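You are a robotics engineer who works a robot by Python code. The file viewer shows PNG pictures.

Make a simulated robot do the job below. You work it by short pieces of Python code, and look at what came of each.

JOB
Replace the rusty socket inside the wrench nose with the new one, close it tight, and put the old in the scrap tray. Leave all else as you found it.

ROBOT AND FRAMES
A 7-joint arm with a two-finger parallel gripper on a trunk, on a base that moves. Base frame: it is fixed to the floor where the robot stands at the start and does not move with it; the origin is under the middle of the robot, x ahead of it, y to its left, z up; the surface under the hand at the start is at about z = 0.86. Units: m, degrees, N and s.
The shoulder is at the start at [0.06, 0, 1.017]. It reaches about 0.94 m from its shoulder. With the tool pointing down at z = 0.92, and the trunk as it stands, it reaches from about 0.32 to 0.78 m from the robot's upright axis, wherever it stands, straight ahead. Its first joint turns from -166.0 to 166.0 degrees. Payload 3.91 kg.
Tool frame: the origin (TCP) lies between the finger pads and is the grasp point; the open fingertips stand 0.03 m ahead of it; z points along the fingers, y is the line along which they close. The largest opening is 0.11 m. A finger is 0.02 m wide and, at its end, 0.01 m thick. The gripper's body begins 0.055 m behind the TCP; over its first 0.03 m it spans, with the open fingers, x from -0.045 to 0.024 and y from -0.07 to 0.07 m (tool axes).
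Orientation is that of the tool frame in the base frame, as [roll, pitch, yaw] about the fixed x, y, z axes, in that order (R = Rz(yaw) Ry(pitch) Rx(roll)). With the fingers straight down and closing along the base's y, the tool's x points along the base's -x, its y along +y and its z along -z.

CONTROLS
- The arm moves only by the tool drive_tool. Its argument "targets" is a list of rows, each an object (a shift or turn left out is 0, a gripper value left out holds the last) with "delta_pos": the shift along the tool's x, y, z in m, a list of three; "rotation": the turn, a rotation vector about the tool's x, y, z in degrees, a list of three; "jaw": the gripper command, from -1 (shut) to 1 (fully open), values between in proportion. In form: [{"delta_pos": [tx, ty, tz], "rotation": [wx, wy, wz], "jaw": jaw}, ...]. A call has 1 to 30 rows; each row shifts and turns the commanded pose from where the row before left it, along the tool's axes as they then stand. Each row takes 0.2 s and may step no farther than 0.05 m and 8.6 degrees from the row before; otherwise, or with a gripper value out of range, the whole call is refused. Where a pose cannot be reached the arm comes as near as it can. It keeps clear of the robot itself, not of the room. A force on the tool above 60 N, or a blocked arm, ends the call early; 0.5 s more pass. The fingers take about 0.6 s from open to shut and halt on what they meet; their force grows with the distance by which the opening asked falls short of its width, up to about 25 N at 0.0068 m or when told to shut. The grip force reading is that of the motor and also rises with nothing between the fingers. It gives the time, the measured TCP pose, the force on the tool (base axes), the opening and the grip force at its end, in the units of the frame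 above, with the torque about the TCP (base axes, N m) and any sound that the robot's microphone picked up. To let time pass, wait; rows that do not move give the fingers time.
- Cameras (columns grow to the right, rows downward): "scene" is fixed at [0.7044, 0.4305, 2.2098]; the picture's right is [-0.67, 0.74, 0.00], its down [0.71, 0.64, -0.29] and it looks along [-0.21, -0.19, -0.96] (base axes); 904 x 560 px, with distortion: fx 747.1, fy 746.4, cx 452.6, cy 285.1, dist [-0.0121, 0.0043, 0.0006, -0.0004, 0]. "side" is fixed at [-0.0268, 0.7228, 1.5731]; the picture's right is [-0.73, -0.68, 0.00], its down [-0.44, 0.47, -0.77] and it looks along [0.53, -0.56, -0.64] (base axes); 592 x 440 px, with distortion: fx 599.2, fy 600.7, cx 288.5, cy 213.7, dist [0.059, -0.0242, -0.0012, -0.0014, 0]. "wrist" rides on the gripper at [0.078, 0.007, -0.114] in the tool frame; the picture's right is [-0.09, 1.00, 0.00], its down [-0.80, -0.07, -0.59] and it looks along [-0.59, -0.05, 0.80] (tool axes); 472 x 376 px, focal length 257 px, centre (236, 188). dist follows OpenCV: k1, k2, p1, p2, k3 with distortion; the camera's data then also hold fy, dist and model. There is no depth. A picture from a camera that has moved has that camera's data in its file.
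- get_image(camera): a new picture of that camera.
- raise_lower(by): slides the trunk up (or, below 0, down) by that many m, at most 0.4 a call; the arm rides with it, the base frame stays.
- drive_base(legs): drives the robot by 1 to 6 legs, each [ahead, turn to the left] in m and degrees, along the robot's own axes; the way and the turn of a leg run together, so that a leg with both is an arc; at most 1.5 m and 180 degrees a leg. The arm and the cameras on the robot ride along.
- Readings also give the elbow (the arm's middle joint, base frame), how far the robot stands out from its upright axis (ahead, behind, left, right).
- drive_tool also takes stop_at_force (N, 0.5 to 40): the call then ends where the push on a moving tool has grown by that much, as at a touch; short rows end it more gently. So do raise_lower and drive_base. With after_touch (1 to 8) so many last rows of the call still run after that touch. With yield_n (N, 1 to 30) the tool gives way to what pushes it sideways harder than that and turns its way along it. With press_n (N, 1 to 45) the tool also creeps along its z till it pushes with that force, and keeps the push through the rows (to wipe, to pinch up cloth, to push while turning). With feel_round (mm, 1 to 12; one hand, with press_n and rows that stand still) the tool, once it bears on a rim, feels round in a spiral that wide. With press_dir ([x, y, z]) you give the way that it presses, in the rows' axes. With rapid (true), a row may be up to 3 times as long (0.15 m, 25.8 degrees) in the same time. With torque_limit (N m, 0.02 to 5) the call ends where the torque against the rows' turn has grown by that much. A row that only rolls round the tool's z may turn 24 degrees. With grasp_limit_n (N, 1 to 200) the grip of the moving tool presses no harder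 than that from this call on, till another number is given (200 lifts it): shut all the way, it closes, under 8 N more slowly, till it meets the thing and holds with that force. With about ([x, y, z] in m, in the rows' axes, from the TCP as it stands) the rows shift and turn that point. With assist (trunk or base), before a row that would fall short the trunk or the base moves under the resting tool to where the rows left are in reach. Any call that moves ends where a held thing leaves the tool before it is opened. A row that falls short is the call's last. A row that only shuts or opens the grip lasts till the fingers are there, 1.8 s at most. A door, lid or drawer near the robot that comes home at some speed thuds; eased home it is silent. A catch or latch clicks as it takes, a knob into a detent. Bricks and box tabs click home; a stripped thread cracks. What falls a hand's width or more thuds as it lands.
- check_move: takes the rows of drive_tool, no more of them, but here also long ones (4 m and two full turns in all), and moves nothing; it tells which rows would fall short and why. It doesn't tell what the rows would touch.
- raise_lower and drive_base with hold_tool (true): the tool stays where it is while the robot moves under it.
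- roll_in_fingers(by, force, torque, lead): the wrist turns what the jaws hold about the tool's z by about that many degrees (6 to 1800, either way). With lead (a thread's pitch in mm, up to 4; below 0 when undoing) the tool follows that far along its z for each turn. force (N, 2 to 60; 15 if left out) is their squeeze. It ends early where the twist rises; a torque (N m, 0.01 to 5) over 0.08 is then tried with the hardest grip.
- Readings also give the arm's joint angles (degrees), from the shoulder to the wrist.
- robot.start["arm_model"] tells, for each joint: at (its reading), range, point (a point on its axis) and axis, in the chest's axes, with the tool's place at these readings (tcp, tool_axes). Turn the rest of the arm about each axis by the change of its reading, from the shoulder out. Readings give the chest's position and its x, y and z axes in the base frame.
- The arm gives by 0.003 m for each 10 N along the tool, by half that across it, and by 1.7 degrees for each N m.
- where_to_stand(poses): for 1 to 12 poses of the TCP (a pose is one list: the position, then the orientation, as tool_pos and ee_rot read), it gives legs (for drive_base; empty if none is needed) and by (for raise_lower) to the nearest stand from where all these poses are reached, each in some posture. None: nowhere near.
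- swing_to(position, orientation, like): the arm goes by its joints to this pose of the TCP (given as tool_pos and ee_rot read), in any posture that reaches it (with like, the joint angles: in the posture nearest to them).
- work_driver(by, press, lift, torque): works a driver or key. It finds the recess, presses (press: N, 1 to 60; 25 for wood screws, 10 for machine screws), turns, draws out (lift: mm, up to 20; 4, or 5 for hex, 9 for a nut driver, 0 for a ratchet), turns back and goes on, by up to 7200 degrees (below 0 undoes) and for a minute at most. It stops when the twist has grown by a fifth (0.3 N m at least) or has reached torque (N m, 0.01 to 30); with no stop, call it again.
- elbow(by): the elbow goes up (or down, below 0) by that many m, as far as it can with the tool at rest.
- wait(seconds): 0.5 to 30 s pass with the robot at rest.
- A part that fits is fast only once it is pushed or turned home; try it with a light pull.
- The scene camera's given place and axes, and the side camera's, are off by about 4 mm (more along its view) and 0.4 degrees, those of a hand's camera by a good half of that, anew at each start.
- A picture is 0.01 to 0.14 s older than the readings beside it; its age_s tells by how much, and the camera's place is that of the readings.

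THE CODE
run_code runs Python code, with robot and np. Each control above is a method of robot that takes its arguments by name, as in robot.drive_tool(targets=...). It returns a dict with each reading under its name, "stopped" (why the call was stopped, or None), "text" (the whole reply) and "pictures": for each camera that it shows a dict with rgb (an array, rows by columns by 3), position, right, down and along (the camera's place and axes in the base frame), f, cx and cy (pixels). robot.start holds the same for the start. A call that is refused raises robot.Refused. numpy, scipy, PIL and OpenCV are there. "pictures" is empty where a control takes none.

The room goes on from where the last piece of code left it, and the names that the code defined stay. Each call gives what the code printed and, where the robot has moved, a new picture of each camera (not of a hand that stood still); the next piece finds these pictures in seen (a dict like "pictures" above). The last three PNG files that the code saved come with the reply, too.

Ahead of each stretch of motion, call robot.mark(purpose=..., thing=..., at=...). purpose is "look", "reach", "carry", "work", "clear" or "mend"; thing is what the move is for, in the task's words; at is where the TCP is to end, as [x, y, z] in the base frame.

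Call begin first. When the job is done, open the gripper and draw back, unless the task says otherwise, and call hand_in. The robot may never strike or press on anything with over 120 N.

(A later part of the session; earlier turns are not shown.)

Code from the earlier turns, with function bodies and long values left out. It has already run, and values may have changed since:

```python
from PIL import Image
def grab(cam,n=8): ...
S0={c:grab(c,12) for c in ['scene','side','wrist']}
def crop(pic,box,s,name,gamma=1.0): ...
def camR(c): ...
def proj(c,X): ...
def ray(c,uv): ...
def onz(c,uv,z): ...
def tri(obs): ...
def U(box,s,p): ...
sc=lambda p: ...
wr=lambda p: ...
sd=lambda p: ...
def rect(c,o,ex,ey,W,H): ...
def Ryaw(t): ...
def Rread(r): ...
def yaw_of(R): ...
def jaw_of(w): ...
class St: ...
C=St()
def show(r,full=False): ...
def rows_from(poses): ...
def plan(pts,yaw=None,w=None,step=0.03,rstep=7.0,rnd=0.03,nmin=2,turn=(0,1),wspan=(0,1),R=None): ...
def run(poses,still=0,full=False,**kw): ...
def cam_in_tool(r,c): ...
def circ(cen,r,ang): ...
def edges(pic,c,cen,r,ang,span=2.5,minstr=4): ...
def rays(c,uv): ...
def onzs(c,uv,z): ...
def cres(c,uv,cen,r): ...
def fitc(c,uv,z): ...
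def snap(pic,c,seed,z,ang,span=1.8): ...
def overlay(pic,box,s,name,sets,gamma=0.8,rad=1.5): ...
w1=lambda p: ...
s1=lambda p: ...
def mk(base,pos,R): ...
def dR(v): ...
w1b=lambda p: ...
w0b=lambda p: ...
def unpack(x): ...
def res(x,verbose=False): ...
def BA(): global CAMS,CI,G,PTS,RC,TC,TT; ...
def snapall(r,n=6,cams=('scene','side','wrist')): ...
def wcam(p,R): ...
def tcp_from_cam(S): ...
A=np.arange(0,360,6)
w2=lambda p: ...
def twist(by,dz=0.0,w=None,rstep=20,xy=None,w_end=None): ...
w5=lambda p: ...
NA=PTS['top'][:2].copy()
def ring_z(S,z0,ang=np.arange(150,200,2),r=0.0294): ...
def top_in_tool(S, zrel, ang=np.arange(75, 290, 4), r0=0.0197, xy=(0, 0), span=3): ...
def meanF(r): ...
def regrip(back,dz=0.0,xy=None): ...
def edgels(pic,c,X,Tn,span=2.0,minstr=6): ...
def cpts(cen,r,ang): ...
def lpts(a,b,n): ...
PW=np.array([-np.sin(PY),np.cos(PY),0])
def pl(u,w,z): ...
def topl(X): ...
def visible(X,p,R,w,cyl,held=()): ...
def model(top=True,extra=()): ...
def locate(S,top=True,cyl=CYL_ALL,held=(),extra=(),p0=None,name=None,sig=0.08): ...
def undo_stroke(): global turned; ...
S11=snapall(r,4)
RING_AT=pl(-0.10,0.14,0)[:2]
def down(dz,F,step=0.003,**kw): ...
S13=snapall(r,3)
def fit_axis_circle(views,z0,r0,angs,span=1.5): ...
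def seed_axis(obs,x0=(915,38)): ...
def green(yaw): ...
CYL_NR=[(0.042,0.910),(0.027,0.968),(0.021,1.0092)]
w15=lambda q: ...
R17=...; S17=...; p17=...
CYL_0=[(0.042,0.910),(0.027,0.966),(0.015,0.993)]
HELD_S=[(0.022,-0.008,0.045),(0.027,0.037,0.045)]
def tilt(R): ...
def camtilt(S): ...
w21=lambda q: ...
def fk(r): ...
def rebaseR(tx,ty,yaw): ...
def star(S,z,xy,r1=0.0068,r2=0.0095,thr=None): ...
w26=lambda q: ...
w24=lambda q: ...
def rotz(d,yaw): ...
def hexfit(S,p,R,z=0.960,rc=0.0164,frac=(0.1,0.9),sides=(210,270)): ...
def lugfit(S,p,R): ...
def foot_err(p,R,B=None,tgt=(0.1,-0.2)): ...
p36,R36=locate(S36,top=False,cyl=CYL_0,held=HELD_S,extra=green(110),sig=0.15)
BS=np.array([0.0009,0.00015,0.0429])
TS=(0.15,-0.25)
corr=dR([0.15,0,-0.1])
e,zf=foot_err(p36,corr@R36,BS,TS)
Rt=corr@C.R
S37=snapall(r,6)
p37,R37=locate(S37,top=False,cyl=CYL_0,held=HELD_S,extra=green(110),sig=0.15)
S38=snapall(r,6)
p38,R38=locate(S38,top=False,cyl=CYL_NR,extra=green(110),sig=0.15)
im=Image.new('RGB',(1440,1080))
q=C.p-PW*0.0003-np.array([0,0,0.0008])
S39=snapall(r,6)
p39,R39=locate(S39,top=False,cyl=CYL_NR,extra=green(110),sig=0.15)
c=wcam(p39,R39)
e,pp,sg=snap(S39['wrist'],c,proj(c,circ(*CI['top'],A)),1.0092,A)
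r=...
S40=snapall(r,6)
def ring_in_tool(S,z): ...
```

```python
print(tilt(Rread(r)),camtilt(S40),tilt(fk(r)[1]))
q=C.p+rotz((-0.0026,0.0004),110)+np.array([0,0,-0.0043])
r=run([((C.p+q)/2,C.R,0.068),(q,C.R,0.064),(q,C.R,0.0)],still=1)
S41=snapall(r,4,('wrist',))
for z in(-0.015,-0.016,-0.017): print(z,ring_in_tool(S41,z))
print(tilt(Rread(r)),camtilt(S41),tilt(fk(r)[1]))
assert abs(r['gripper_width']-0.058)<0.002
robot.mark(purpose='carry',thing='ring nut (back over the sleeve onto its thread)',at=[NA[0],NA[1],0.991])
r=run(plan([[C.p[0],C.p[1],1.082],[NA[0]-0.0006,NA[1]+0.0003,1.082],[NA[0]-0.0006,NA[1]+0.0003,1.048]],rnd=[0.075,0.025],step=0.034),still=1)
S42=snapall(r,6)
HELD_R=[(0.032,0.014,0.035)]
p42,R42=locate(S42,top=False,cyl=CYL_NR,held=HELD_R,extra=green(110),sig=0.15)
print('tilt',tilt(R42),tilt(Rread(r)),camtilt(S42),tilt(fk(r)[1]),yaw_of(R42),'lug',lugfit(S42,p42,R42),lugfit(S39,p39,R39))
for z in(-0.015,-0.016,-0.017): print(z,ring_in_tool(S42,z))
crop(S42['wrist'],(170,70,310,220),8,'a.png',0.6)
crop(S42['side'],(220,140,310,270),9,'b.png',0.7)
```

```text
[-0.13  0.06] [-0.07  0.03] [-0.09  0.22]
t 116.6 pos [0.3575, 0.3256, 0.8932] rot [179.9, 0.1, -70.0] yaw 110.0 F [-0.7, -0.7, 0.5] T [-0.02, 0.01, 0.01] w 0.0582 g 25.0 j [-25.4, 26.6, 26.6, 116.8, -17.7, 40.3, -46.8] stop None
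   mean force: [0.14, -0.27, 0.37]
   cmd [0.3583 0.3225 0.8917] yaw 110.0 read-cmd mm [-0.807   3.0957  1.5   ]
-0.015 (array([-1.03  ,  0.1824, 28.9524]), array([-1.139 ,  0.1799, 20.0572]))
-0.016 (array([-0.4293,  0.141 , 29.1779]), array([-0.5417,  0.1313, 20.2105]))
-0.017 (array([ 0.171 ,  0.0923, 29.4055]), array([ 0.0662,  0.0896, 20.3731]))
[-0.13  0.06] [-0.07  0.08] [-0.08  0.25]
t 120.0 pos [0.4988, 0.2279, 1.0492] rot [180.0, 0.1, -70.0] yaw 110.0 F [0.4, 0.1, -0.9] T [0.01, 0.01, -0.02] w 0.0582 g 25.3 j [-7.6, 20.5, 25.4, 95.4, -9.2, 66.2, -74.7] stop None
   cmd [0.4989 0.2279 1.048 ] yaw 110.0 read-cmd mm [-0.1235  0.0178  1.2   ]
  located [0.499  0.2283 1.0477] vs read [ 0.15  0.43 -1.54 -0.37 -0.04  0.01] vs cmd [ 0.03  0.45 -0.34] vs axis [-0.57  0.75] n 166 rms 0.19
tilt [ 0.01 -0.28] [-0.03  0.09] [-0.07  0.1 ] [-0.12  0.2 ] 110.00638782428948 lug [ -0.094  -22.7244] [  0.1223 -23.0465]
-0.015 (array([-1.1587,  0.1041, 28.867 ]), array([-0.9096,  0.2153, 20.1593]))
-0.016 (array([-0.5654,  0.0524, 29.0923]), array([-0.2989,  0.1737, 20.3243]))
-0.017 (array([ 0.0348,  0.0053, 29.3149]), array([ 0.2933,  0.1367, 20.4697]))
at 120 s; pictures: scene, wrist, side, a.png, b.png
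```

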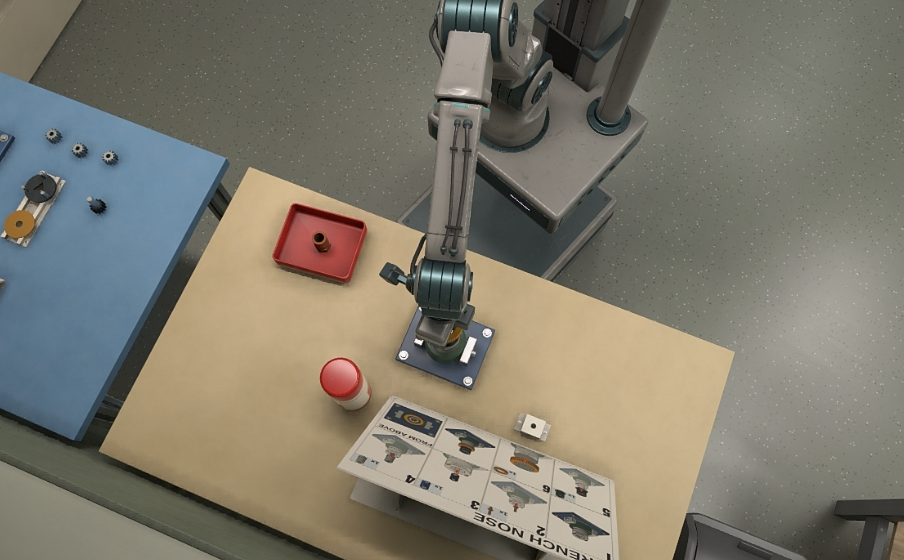

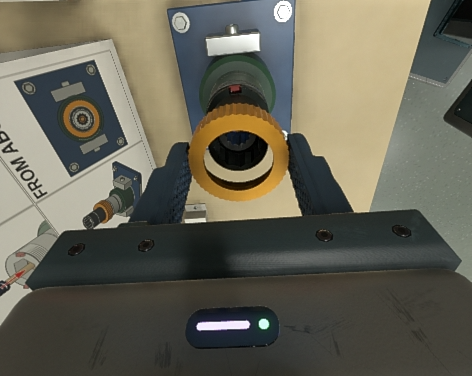

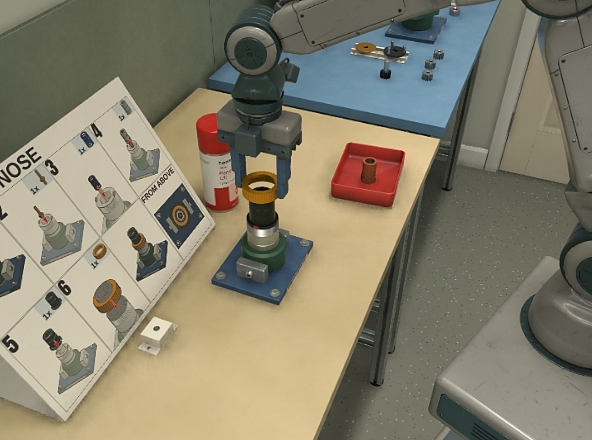

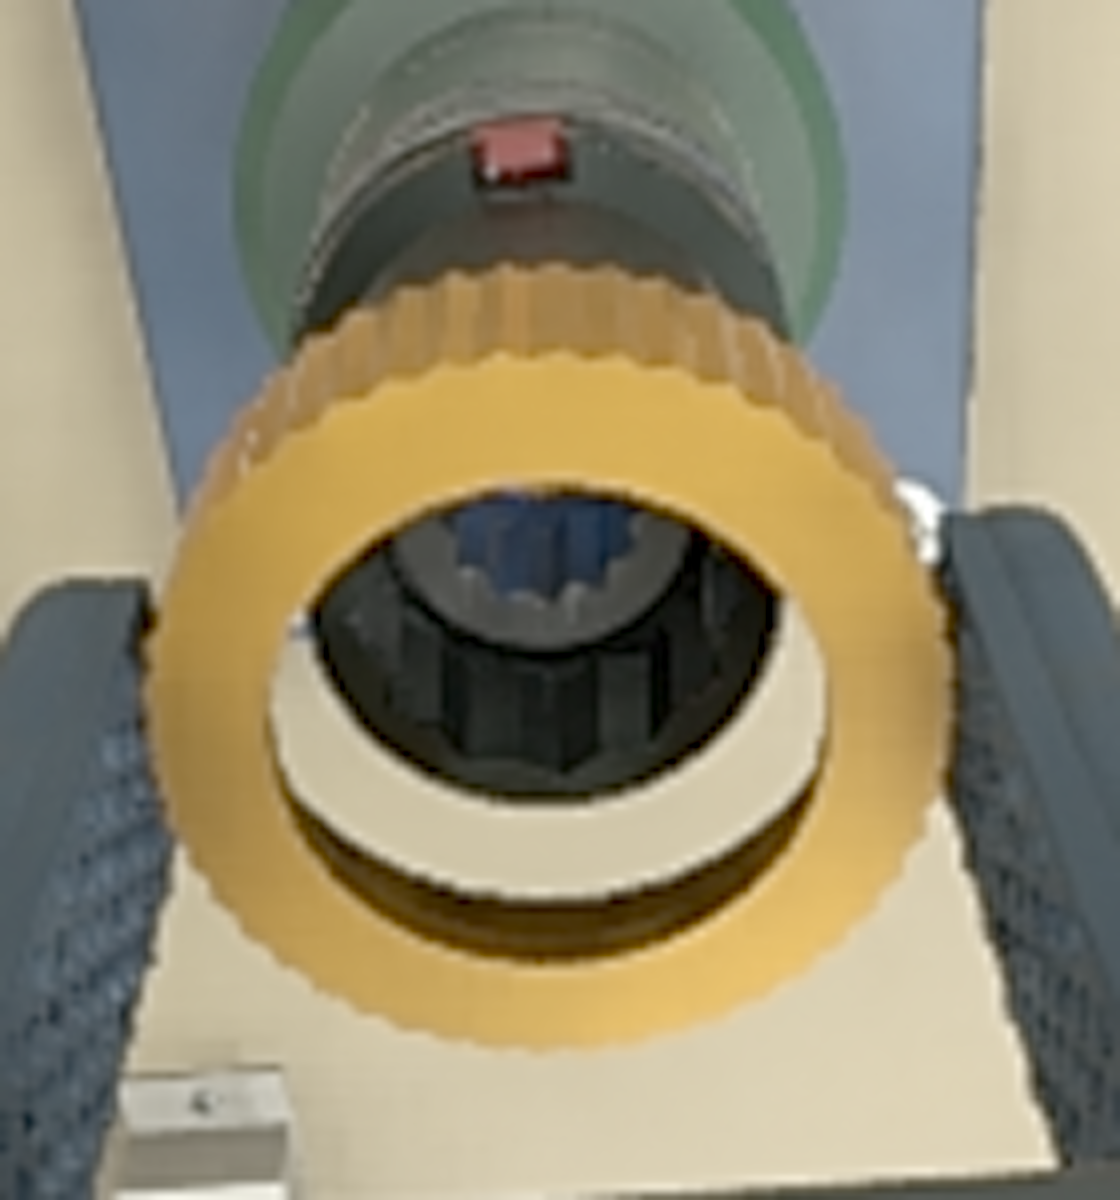

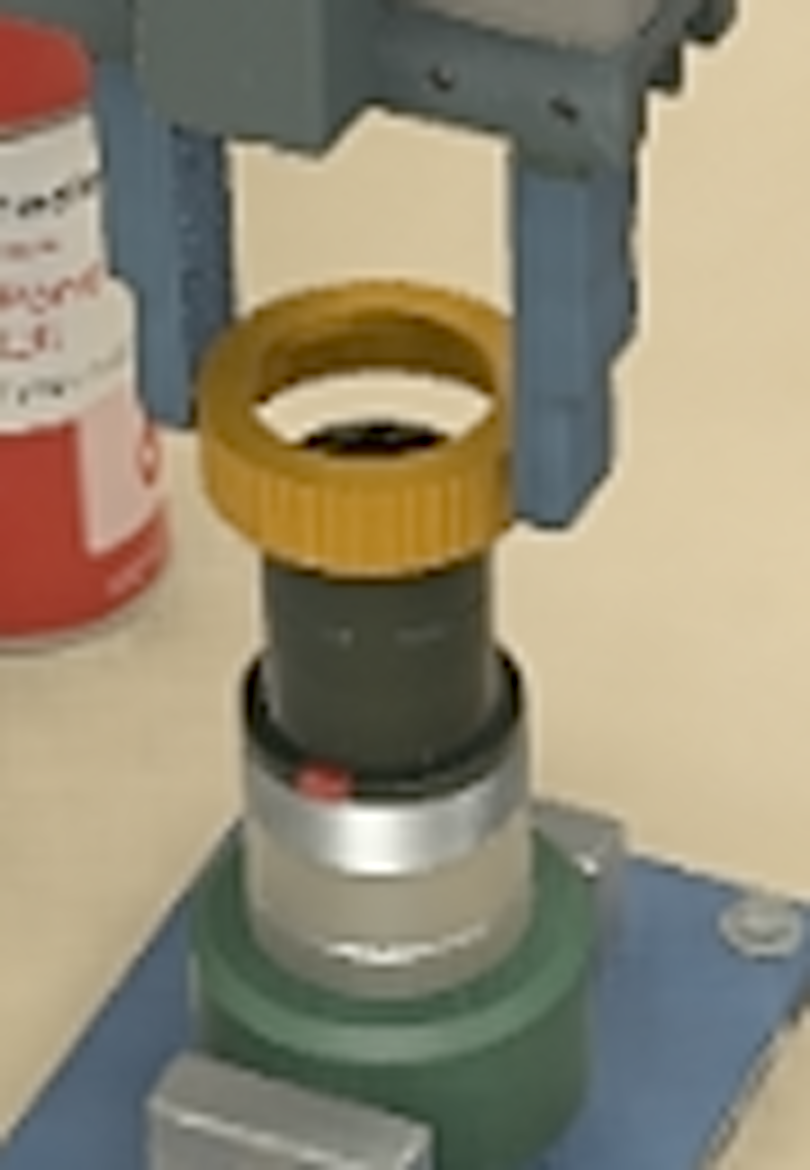

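```python
BR=np.array([0.0002,0.0001,0.020])
def ring_state(S,z_sl=1.0092):
    yw=yaw_of(Rread(S['r']))
    p,R=locate(S,top=False,cyl=CYL_NR,held=HELD_R,extra=green(yw),sig=0.15)
    f=(p+R@BR); print('  ring centre vs axis',(f[:2]-NA)*1000,'ring top z %.4f'%(p[2]-0.0165),'tilt',tilt(R))
    return p,R,(f[:2]-NA)*1000
q=C.p.copy()
r=run([(q-np.array([0,0,dz]),C.R,None) for dz in(0.004,0.010,0.014,0.017,0.020,0.024,0.032,0.042,0.048)],stop_at_force=4)
S43=snapall(r,6)
p43,R43,e43=ring_state(S43)
print('sleeve in tool',top_in_tool(S43,1.0092-p43[2],np.arange(0,360,4),0.0197)[:2],'ring',top_in_tool(S43,-0.0165,np.arange(115,246,3),0.0294)[:2],top_in_tool(S42,-0.0165,np.arange(115,246,3),0.0294)[:2])
crop(S43['wrist'],(170,70,310,220),8,'a.png',0.6)
crop(S43['side'],(220,140,310,270),9,'b.png',0.7)
```

```text
t 122.6 pos [0.4993, 0.2281, 0.9993] rot [179.9, 0.1, -70.0] yaw 110.0 F [0.2, 0.2, -1.0] T [0.0, 0.06, 0.02] w 0.0582 g 24.5 j [-8.2, 23.4, 24.7, 99.8, -10.9, 59.2, -73.3] stop None
   cmd [0.4989 0.2279 1.    ] yaw 110.0 read-cmd mm [ 0.3765  0.2178 -0.7   ]
  located [0.499  0.2284 0.9991] vs read [-0.26  0.29 -0.2  -0.29 -0.05 -0.02] vs cmd [ 0.11  0.5  -0.9 ] vs axis [-0.49  0.8 ] n 160 rms 0.19
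  ring centre vs axis [-0.5396  0.5023] ring top z 0.9826 tilt [-0.08 -0.23]
sleeve in tool (array([-0.3472, -0.1277, 19.5949]), np.float64(0.18261147440141523)) ring (array([ 0.5622,  0.2763, 29.8483]), np.float64(0.30312313238568783)) (array([ 1.1462, -0.1204, 30.4236]), np.float64(0.24333043856645037))
at 123 s; pictures: scene, wrist, side, a.png, b.png
```

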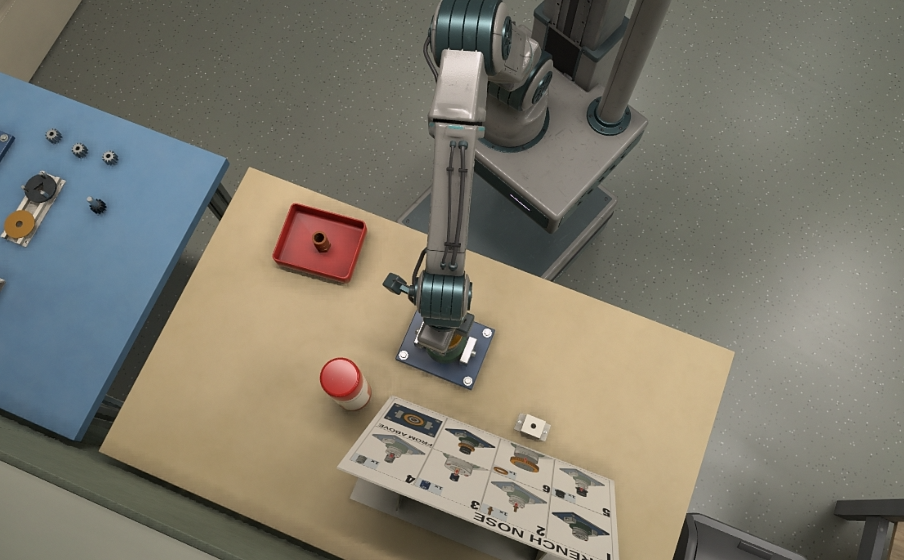

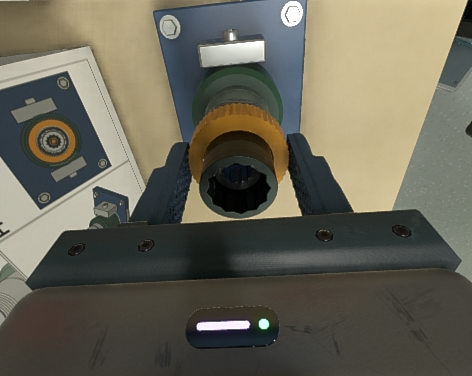

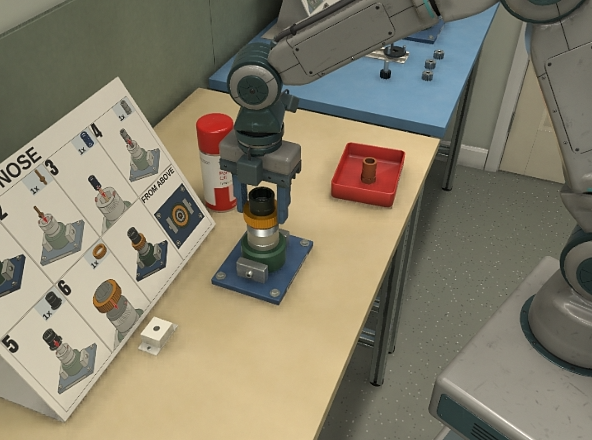

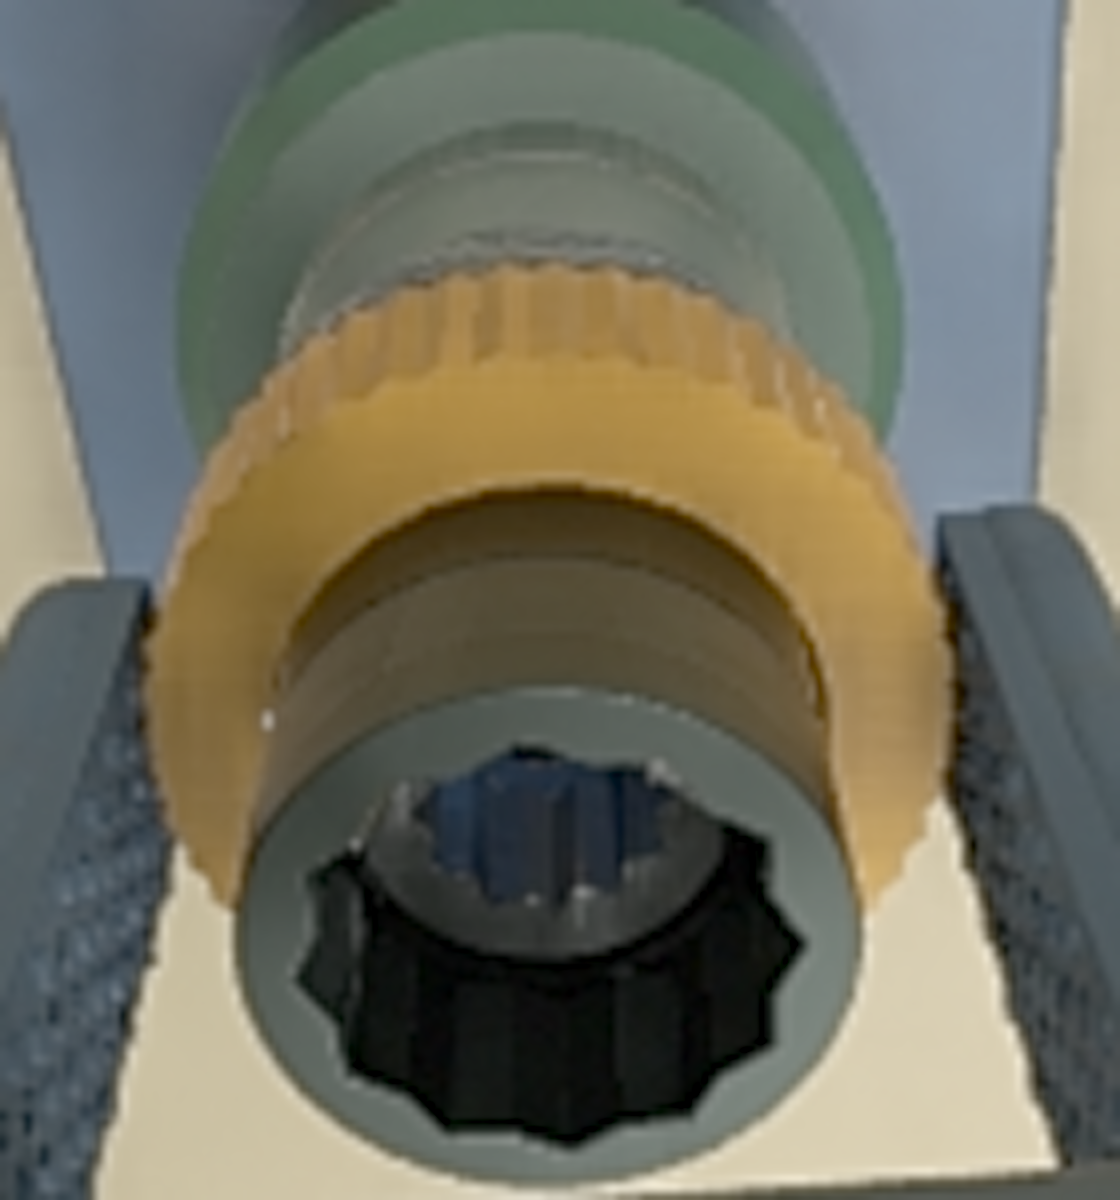

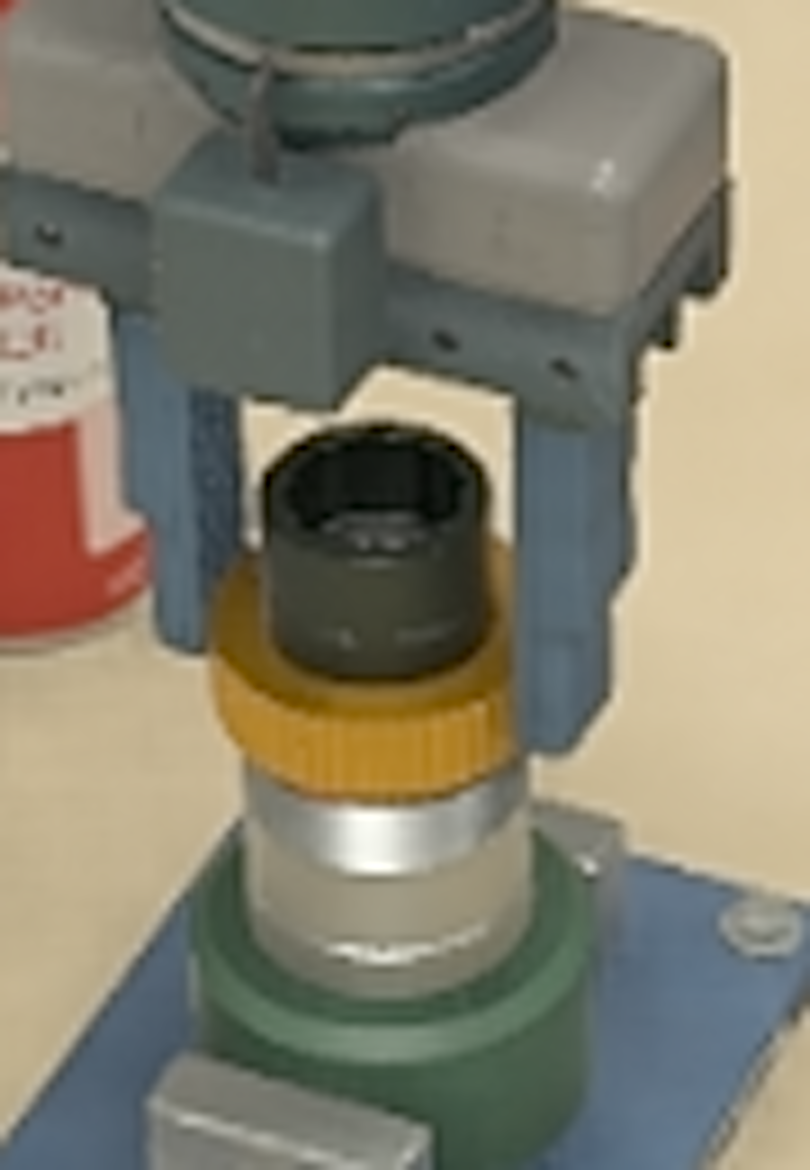

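```python
q=C.p+np.array([0.0003,-0.0006,0])
r=run([(q-np.array([0,0,dz]),C.R,None) for dz in(0.001,0.003,0.005,0.007,0.0085,0.010,0.0115,0.013)],stop_at_force=6)
S44=snapall(r,6)
p44,R44,e44=ring_state(S44)
print('sleeve in tool',top_in_tool(S44,1.0092-p44[2])[:2],'side ring z',ring_z(S44,p44[2]-0.0165,np.arange(90,160,2)),ring_z(S0,0.9684,np.arange(90,160,2)))
crop(S44['wrist'],(170,70,310,230),7,'a.png',0.6)
crop(S44['side'],(220,140,310,270),9,'b.png',0.7)
```

```text
time: 124.0
tool_pos: [0.4984, 0.2285, 0.9983]
ee_rot: [180.0, 0.1, -70.0]
contact_force: [0.3, 0.1, 0.3]
torque: [0.02, -0.05, -0.04]
gripper_width: 0.0582
grasp_force: 24.7
joint angles: [-8.1, 23.4, 24.7, 100.0, -10.9, 59.0, -73.4]
elbow: [0.2415, 0.041, 1.3503]
joints allow a turn about the tool's z of: [310.0, -140.0]
trunk travel left (down, up): [-0.462, 0.148]
robot x, y, heading: [-0.0017, -0.0006, -0.2]
stands out: [0.559, 0.25, 0.282, 0.258]
chest position: [-0.0002, -0.0001, 1.017]
chest axes: [[1.0, 0.0, 0.0], [0.0, 1.0, -0.0001], [0.0, 0.0001, 1.0]]
stopped in row 4: the force on the tool changed by as much as was asked; the commanded pose now lies on the row's line, as far along as the tool got
   cmd [0.4992 0.2273 0.987 ] yaw 110.0 read-cmd mm [-0.8235  1.2178 11.3   ]
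  located [0.499  0.2275 0.9976] vs read [ 0.58 -1.04 -0.66 -0.32  0.01 -0.02] vs cmd [-0.25  0.18 10.64] vs axis [-0.55 -0.12] n 162 rms 0.19
  ring centre vs axis [-0.5885 -0.4185] ring top z 0.9811 tilt [-0.04 -0.22]
sleeve in tool (array([ 0.7095, -0.4534, 19.7238]), np.float64(0.19139785319588234)) side ring z 981.852866371534 968.5878402846118
at 124 s; pictures: scene, wrist, side, a.png, b.png
```

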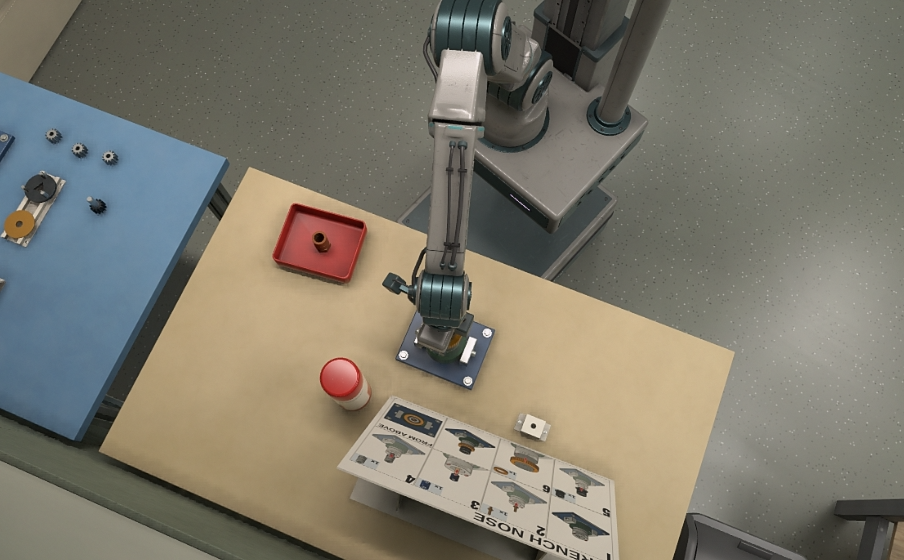

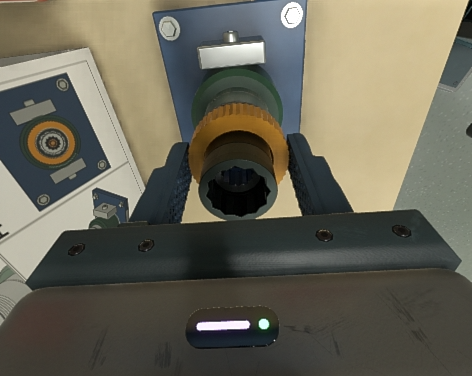

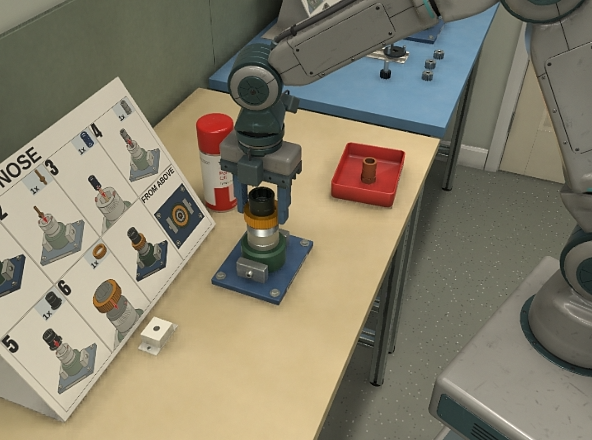

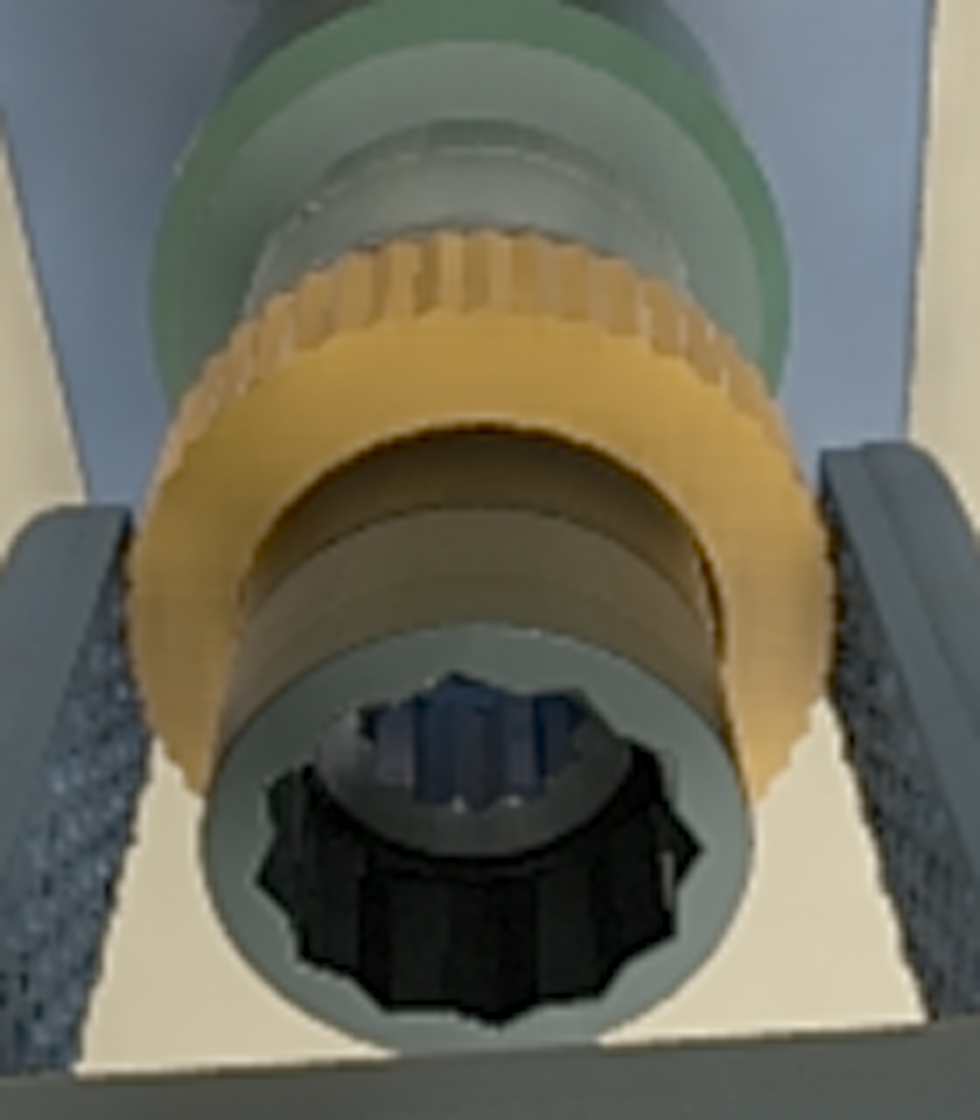

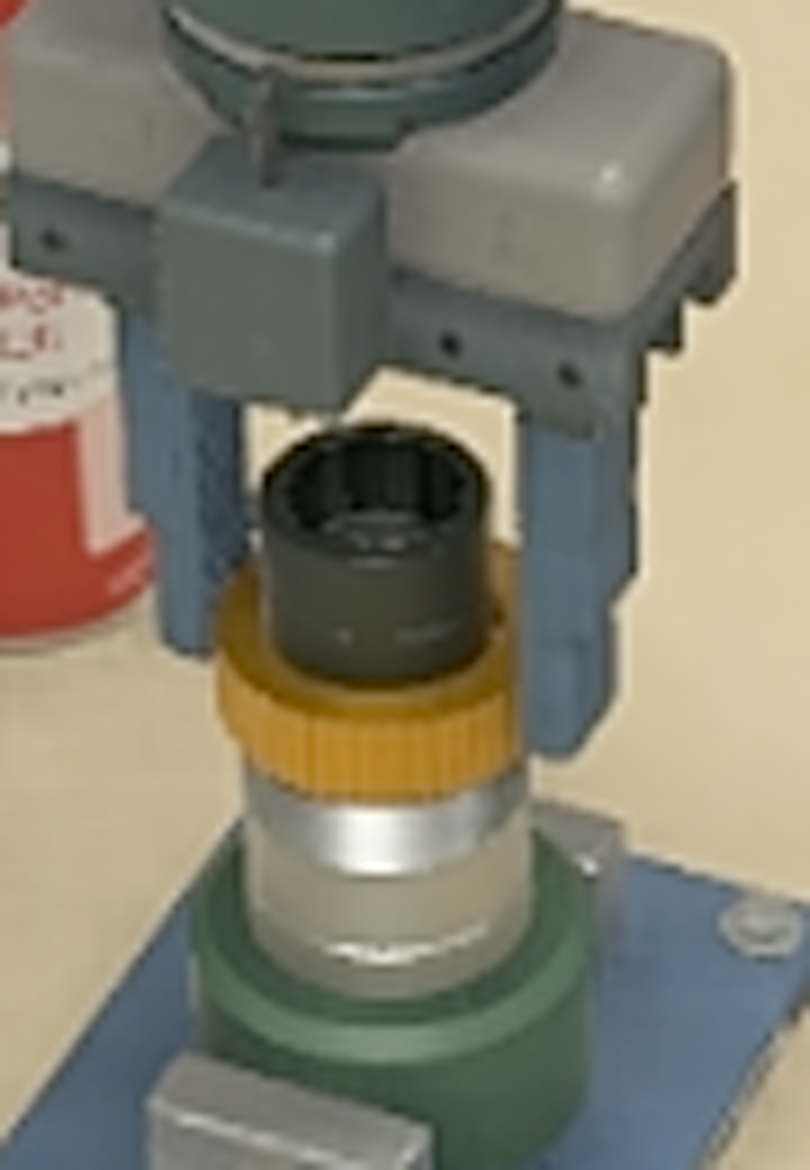

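```python
C.p=np.array([p44[0],p44[1],0.9975])
robot.mark(purpose='work',thing='ring nut (seat it on its thread)',at=[NA[0],NA[1],0.991])
q=C.p+np.array([0.0002,0.00055,0])
r=run([(q+np.array([0,0,0.0001]),C.R,None),(q-np.array([0,0,0.0003]),C.R,None),(q-np.array([0,0,0.0016]),C.R,None)],still=2)
S45=snapall(r,4)
p45,R45,e45=ring_state(S45)
print('sleeve in tool',top_in_tool(S45,1.0092-p45[2])[:2])
```

```text
t 125.0 pos [0.4984, 0.2284, 0.9983] rot [180.0, 0.2, -70.0] yaw 110.0 F [0.5, -0.2, 2.8] T [0.07, 0.02, 0.01] w 0.0582 g 24.8 j [-8.0, 23.4, 24.7, 100.0, -10.8, 58.9, -73.5] stop None
   mean force: [0.1, -0.74, 2.72]
   cmd [0.4992 0.228  0.9959] yaw 110.0 read-cmd mm [-0.7752  0.3866  2.4   ]
  located [0.499  0.2273 0.9976] vs read [ 0.55 -1.05 -0.71 -0.25 -0.04 -0.02] vs cmd [-0.22 -0.67  1.69] vs axis [-0.57 -0.23] n 163 rms 0.20
  ring centre vs axis [-0.6083 -0.4782] ring top z 0.9811 tilt [-0.03 -0.06]
sleeve in tool (array([ 0.7677, -0.4666, 19.7332]), np.float64(0.18153748932171904))
at 125 s; pictures: scene, wrist, side
```

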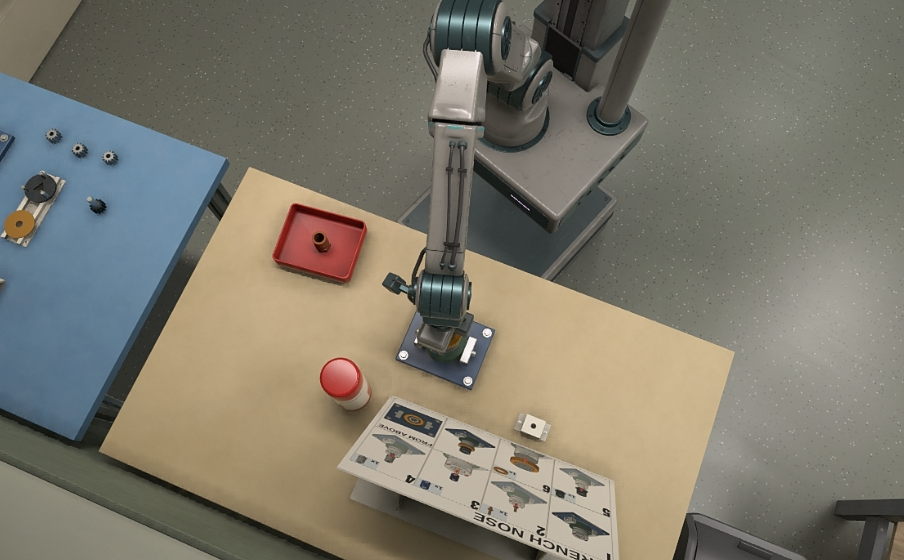

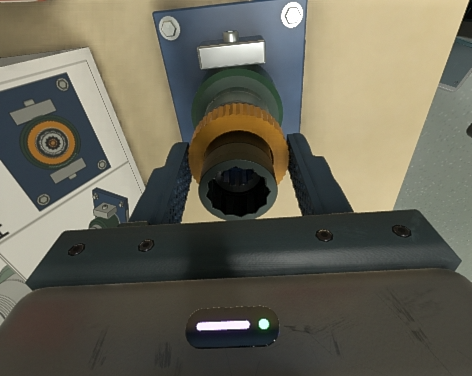

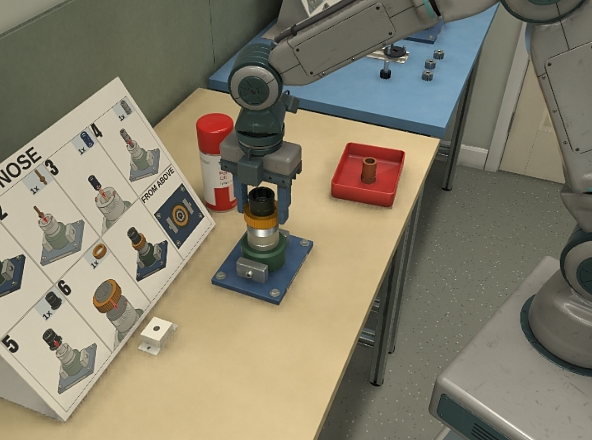

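```python
q=C.p+np.array([0.0001,0.0002,0.0023])
r=run([(q,C.R,None)],still=1)
S46=snapall(r,4)
p46,R46,e46=ring_state(S46)
st=top_in_tool(S46,1.0092-p46[2])[0]; print('sleeve in tool',st,'-> base, from ring',rotz(st[:2]-np.array([-0.2,0.1]),110))
```

```text
t 125.5 pos [0.4988, 0.2269, 0.9984] rot [179.9, 0.1, -70.0] yaw 110.0 F [-0.1, -0.1, -0.4] T [0.0, 0.02, -0.02] w 0.0582 g 25.0 j [-8.1, 23.4, 24.7, 99.9, -10.9, 59.1, -73.4] stop None
   cmd [0.4993 0.2282 0.9982] yaw 110.0 read-cmd mm [-0.4752 -1.3134  0.2   ]
  located [0.499  0.2277 0.9983] vs read [ 0.19  0.76 -0.09 -0.29 -0.04  0.01] vs cmd [-0.29 -0.55  0.11] vs axis [-0.54  0.08] n 160 rms 0.18
  ring centre vs axis [-0.5949 -0.221 ] ring top z 0.9818 tilt [-0.09 -0.23]
sleeve in tool [ 0.5752 -0.3535 19.747 ] -> base, from ring [0.161  0.8836 0.    ]
at 126 s; pictures: scene, wrist, side
```

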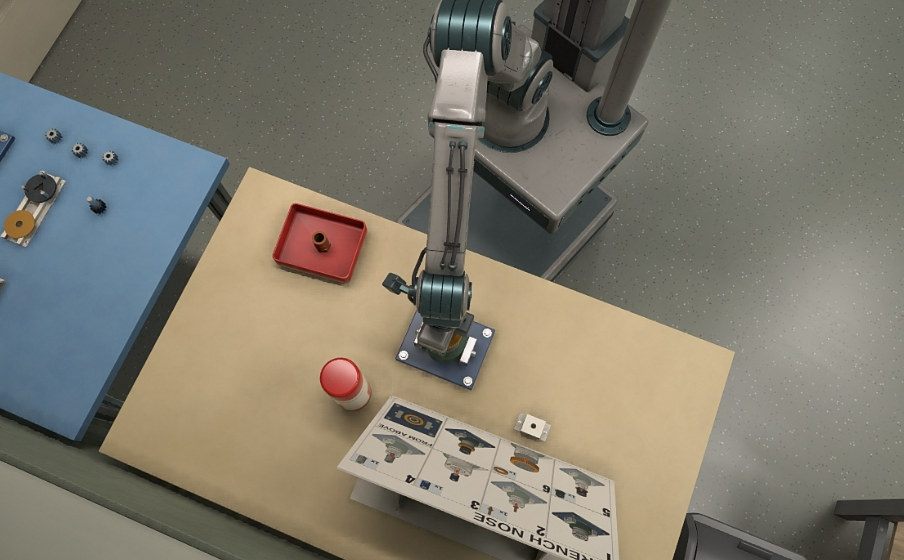

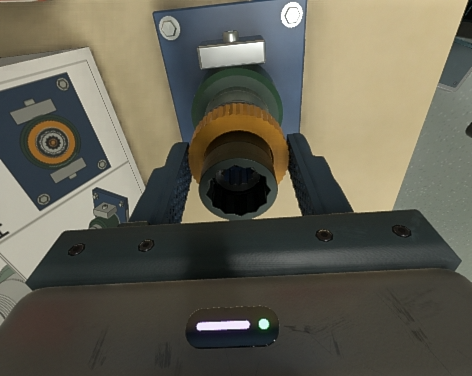

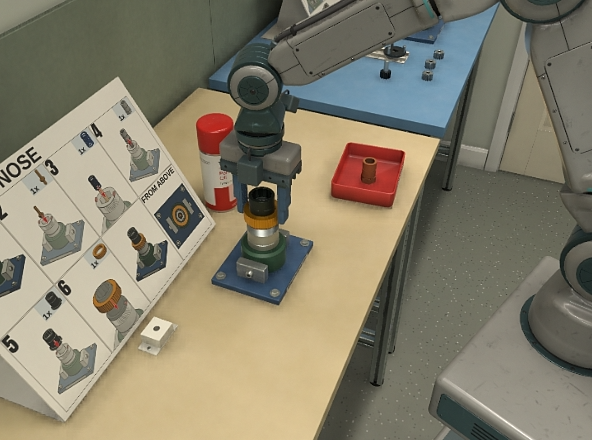

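```python
q=C.p+np.array([0.00025,0.0005,0.0])
r=run([(q,C.R,None)],still=1)
S47=snapall(r,4)
p47,R47,e47=ring_state(S47)
st=top_in_tool(S47,1.0092-p47[2])[0]; print('sleeve in tool',st,'-> base, from ring',rotz(st[:2]-np.array([-0.2,0.1]),110))
if np.linalg.norm(e47-np.array([-0.3,0.4]))<0.45:
    q=C.p.copy()
    r=run([(q-np.array([0,0,dz]),C.R,None) for dz in(0.001,0.0025,0.004,0.0055,0.007,0.0085,0.010,0.0115)],stop_at_force=6)
    S47=snapall(r,6)
    p47,R47,e47=ring_state(S47)
    st=top_in_tool(S47,1.0092-p47[2])[0]; print('sleeve in tool',st,'-> base, from ring',rotz(st[:2]-np.array([-0.2,0.1]),110))
crop(S47['side'],(220,140,310,270),9,'b.png',0.7)
```

```text
t 126.0 pos [0.4993, 0.2276, 0.9986] rot [179.9, 0.1, -70.0] yaw 110.0 F [0.6, -0.4, -0.4] T [0.04, -0.01, 0.01] w 0.0582 g 25.5 j [-8.2, 23.6, 24.6, 99.7, -11.0, 59.2, -73.3] stop None
   cmd [0.4995 0.2287 0.9982] yaw 110.0 read-cmd mm [-0.2252 -1.1134  0.4   ]
  located [0.4999 0.2286 0.9982] vs read [ 0.64  0.95 -0.4  -0.29 -0.02  0.01] vs cmd [ 0.41 -0.16 -0.  ] vs axis [0.41 0.97] n 164 rms 0.22
  ring centre vs axis [0.3501 0.6676] ring top z 0.9817 tilt [-0.11 -0.23]
sleeve in tool [-0.054   0.7639 19.6992] -> base, from ring [-0.6738 -0.0898  0.    ]
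at 126 s; pictures: scene, wrist, side, b.png
```

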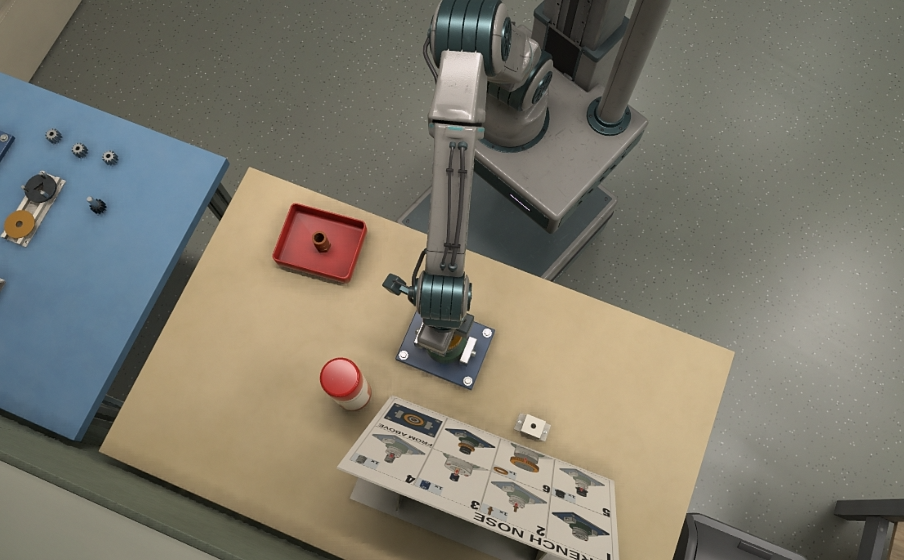

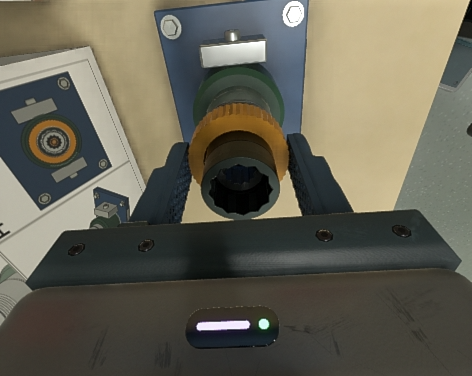

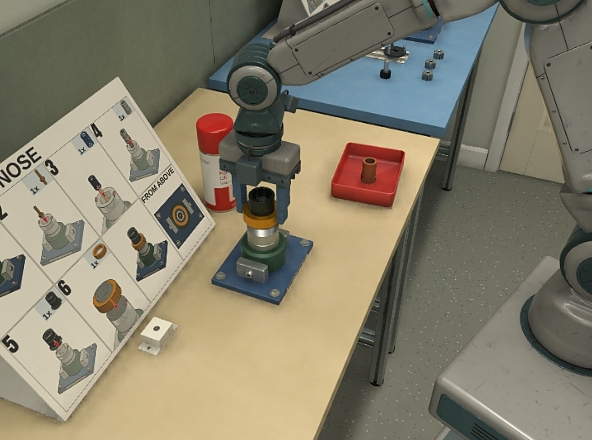

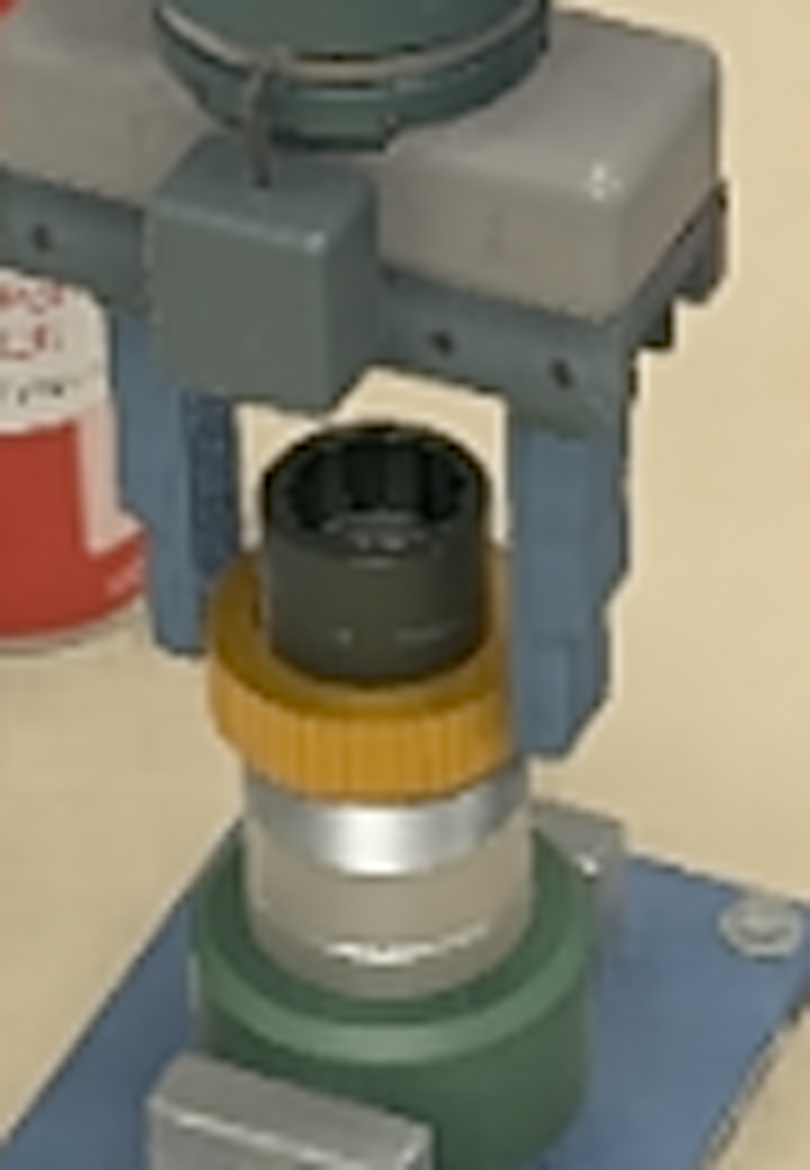

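```python
q=C.p+np.array([-0.0003,-0.0002,-0.0005])
ps=[(q,dR([0,0,a])@C.R,None) for a in(2,7,14,22,30,38,46,54,62,70,76,80)]
r=run(ps,still=2,press_n=4,full=True)
S48=snapall(r,6)
p48,R48,e48=ring_state(S48)
st=top_in_tool(S48,1.0092-p48[2])[0]; print('sleeve in tool',st,'side z',ring_z(S48,p48[2]-0.0165))
crop(S48['wrist'],(170,70,310,230),7,'a.png',0.6)
crop(S48['side'],(220,170,310,270),9,'b.png',0.8)
```

```text
time: 129.0
tool_pos: [0.4987, 0.2281, 0.9885]
ee_rot: [-179.5, -0.1, 8.3]
contact_force: [-0.7, 0.6, 3.3]
mean force: [-0.58, 0.08, 3.02]
torque: [0.0, 0.0, -0.77]
gripper_width: 0.0573
grasp_force: 24.2
joint angles: [4.4, 27.5, 41.7, 100.8, -20.5, 59.3, -143.7]
elbow: [0.2622, 0.009, 1.3412]
joints allow a turn about the tool's z of: [360.0, -60.0]
trunk travel left (down, up): [-0.462, 0.148]
robot x, y, heading: [-0.0017, -0.0006, -0.2]
stands out: [0.6, 0.25, 0.286, 0.258]
chest position: [-0.0003, -0.0001, 1.0171]
chest axes: [[1.0, -0.0001, 0.0001], [0.0001, 1.0, 0.0], [-0.0001, 0.0, 1.0]]
   cmd [0.4992 0.2285 0.9977] yaw -170.0 read-cmd mm [-0.5252 -0.4134 -9.2   ]
  located [0.4985 0.2272 0.9892] vs read [-0.17 -0.87  0.73 -0.01 -0.33 -0.01] vs cmd [-0.69 -1.28 -8.47] vs axis [-0.99 -0.35] n 152 rms 0.23
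  ring centre vs axis [-0.6537 -0.2455] ring top z 0.9727 tilt [0.35 0.5 ]
sleeve in tool [-0.5769 -0.5902 19.7132] side z 974.5898240351826
at 129 s; pictures: scene, wrist, side, a.png, b.png
```

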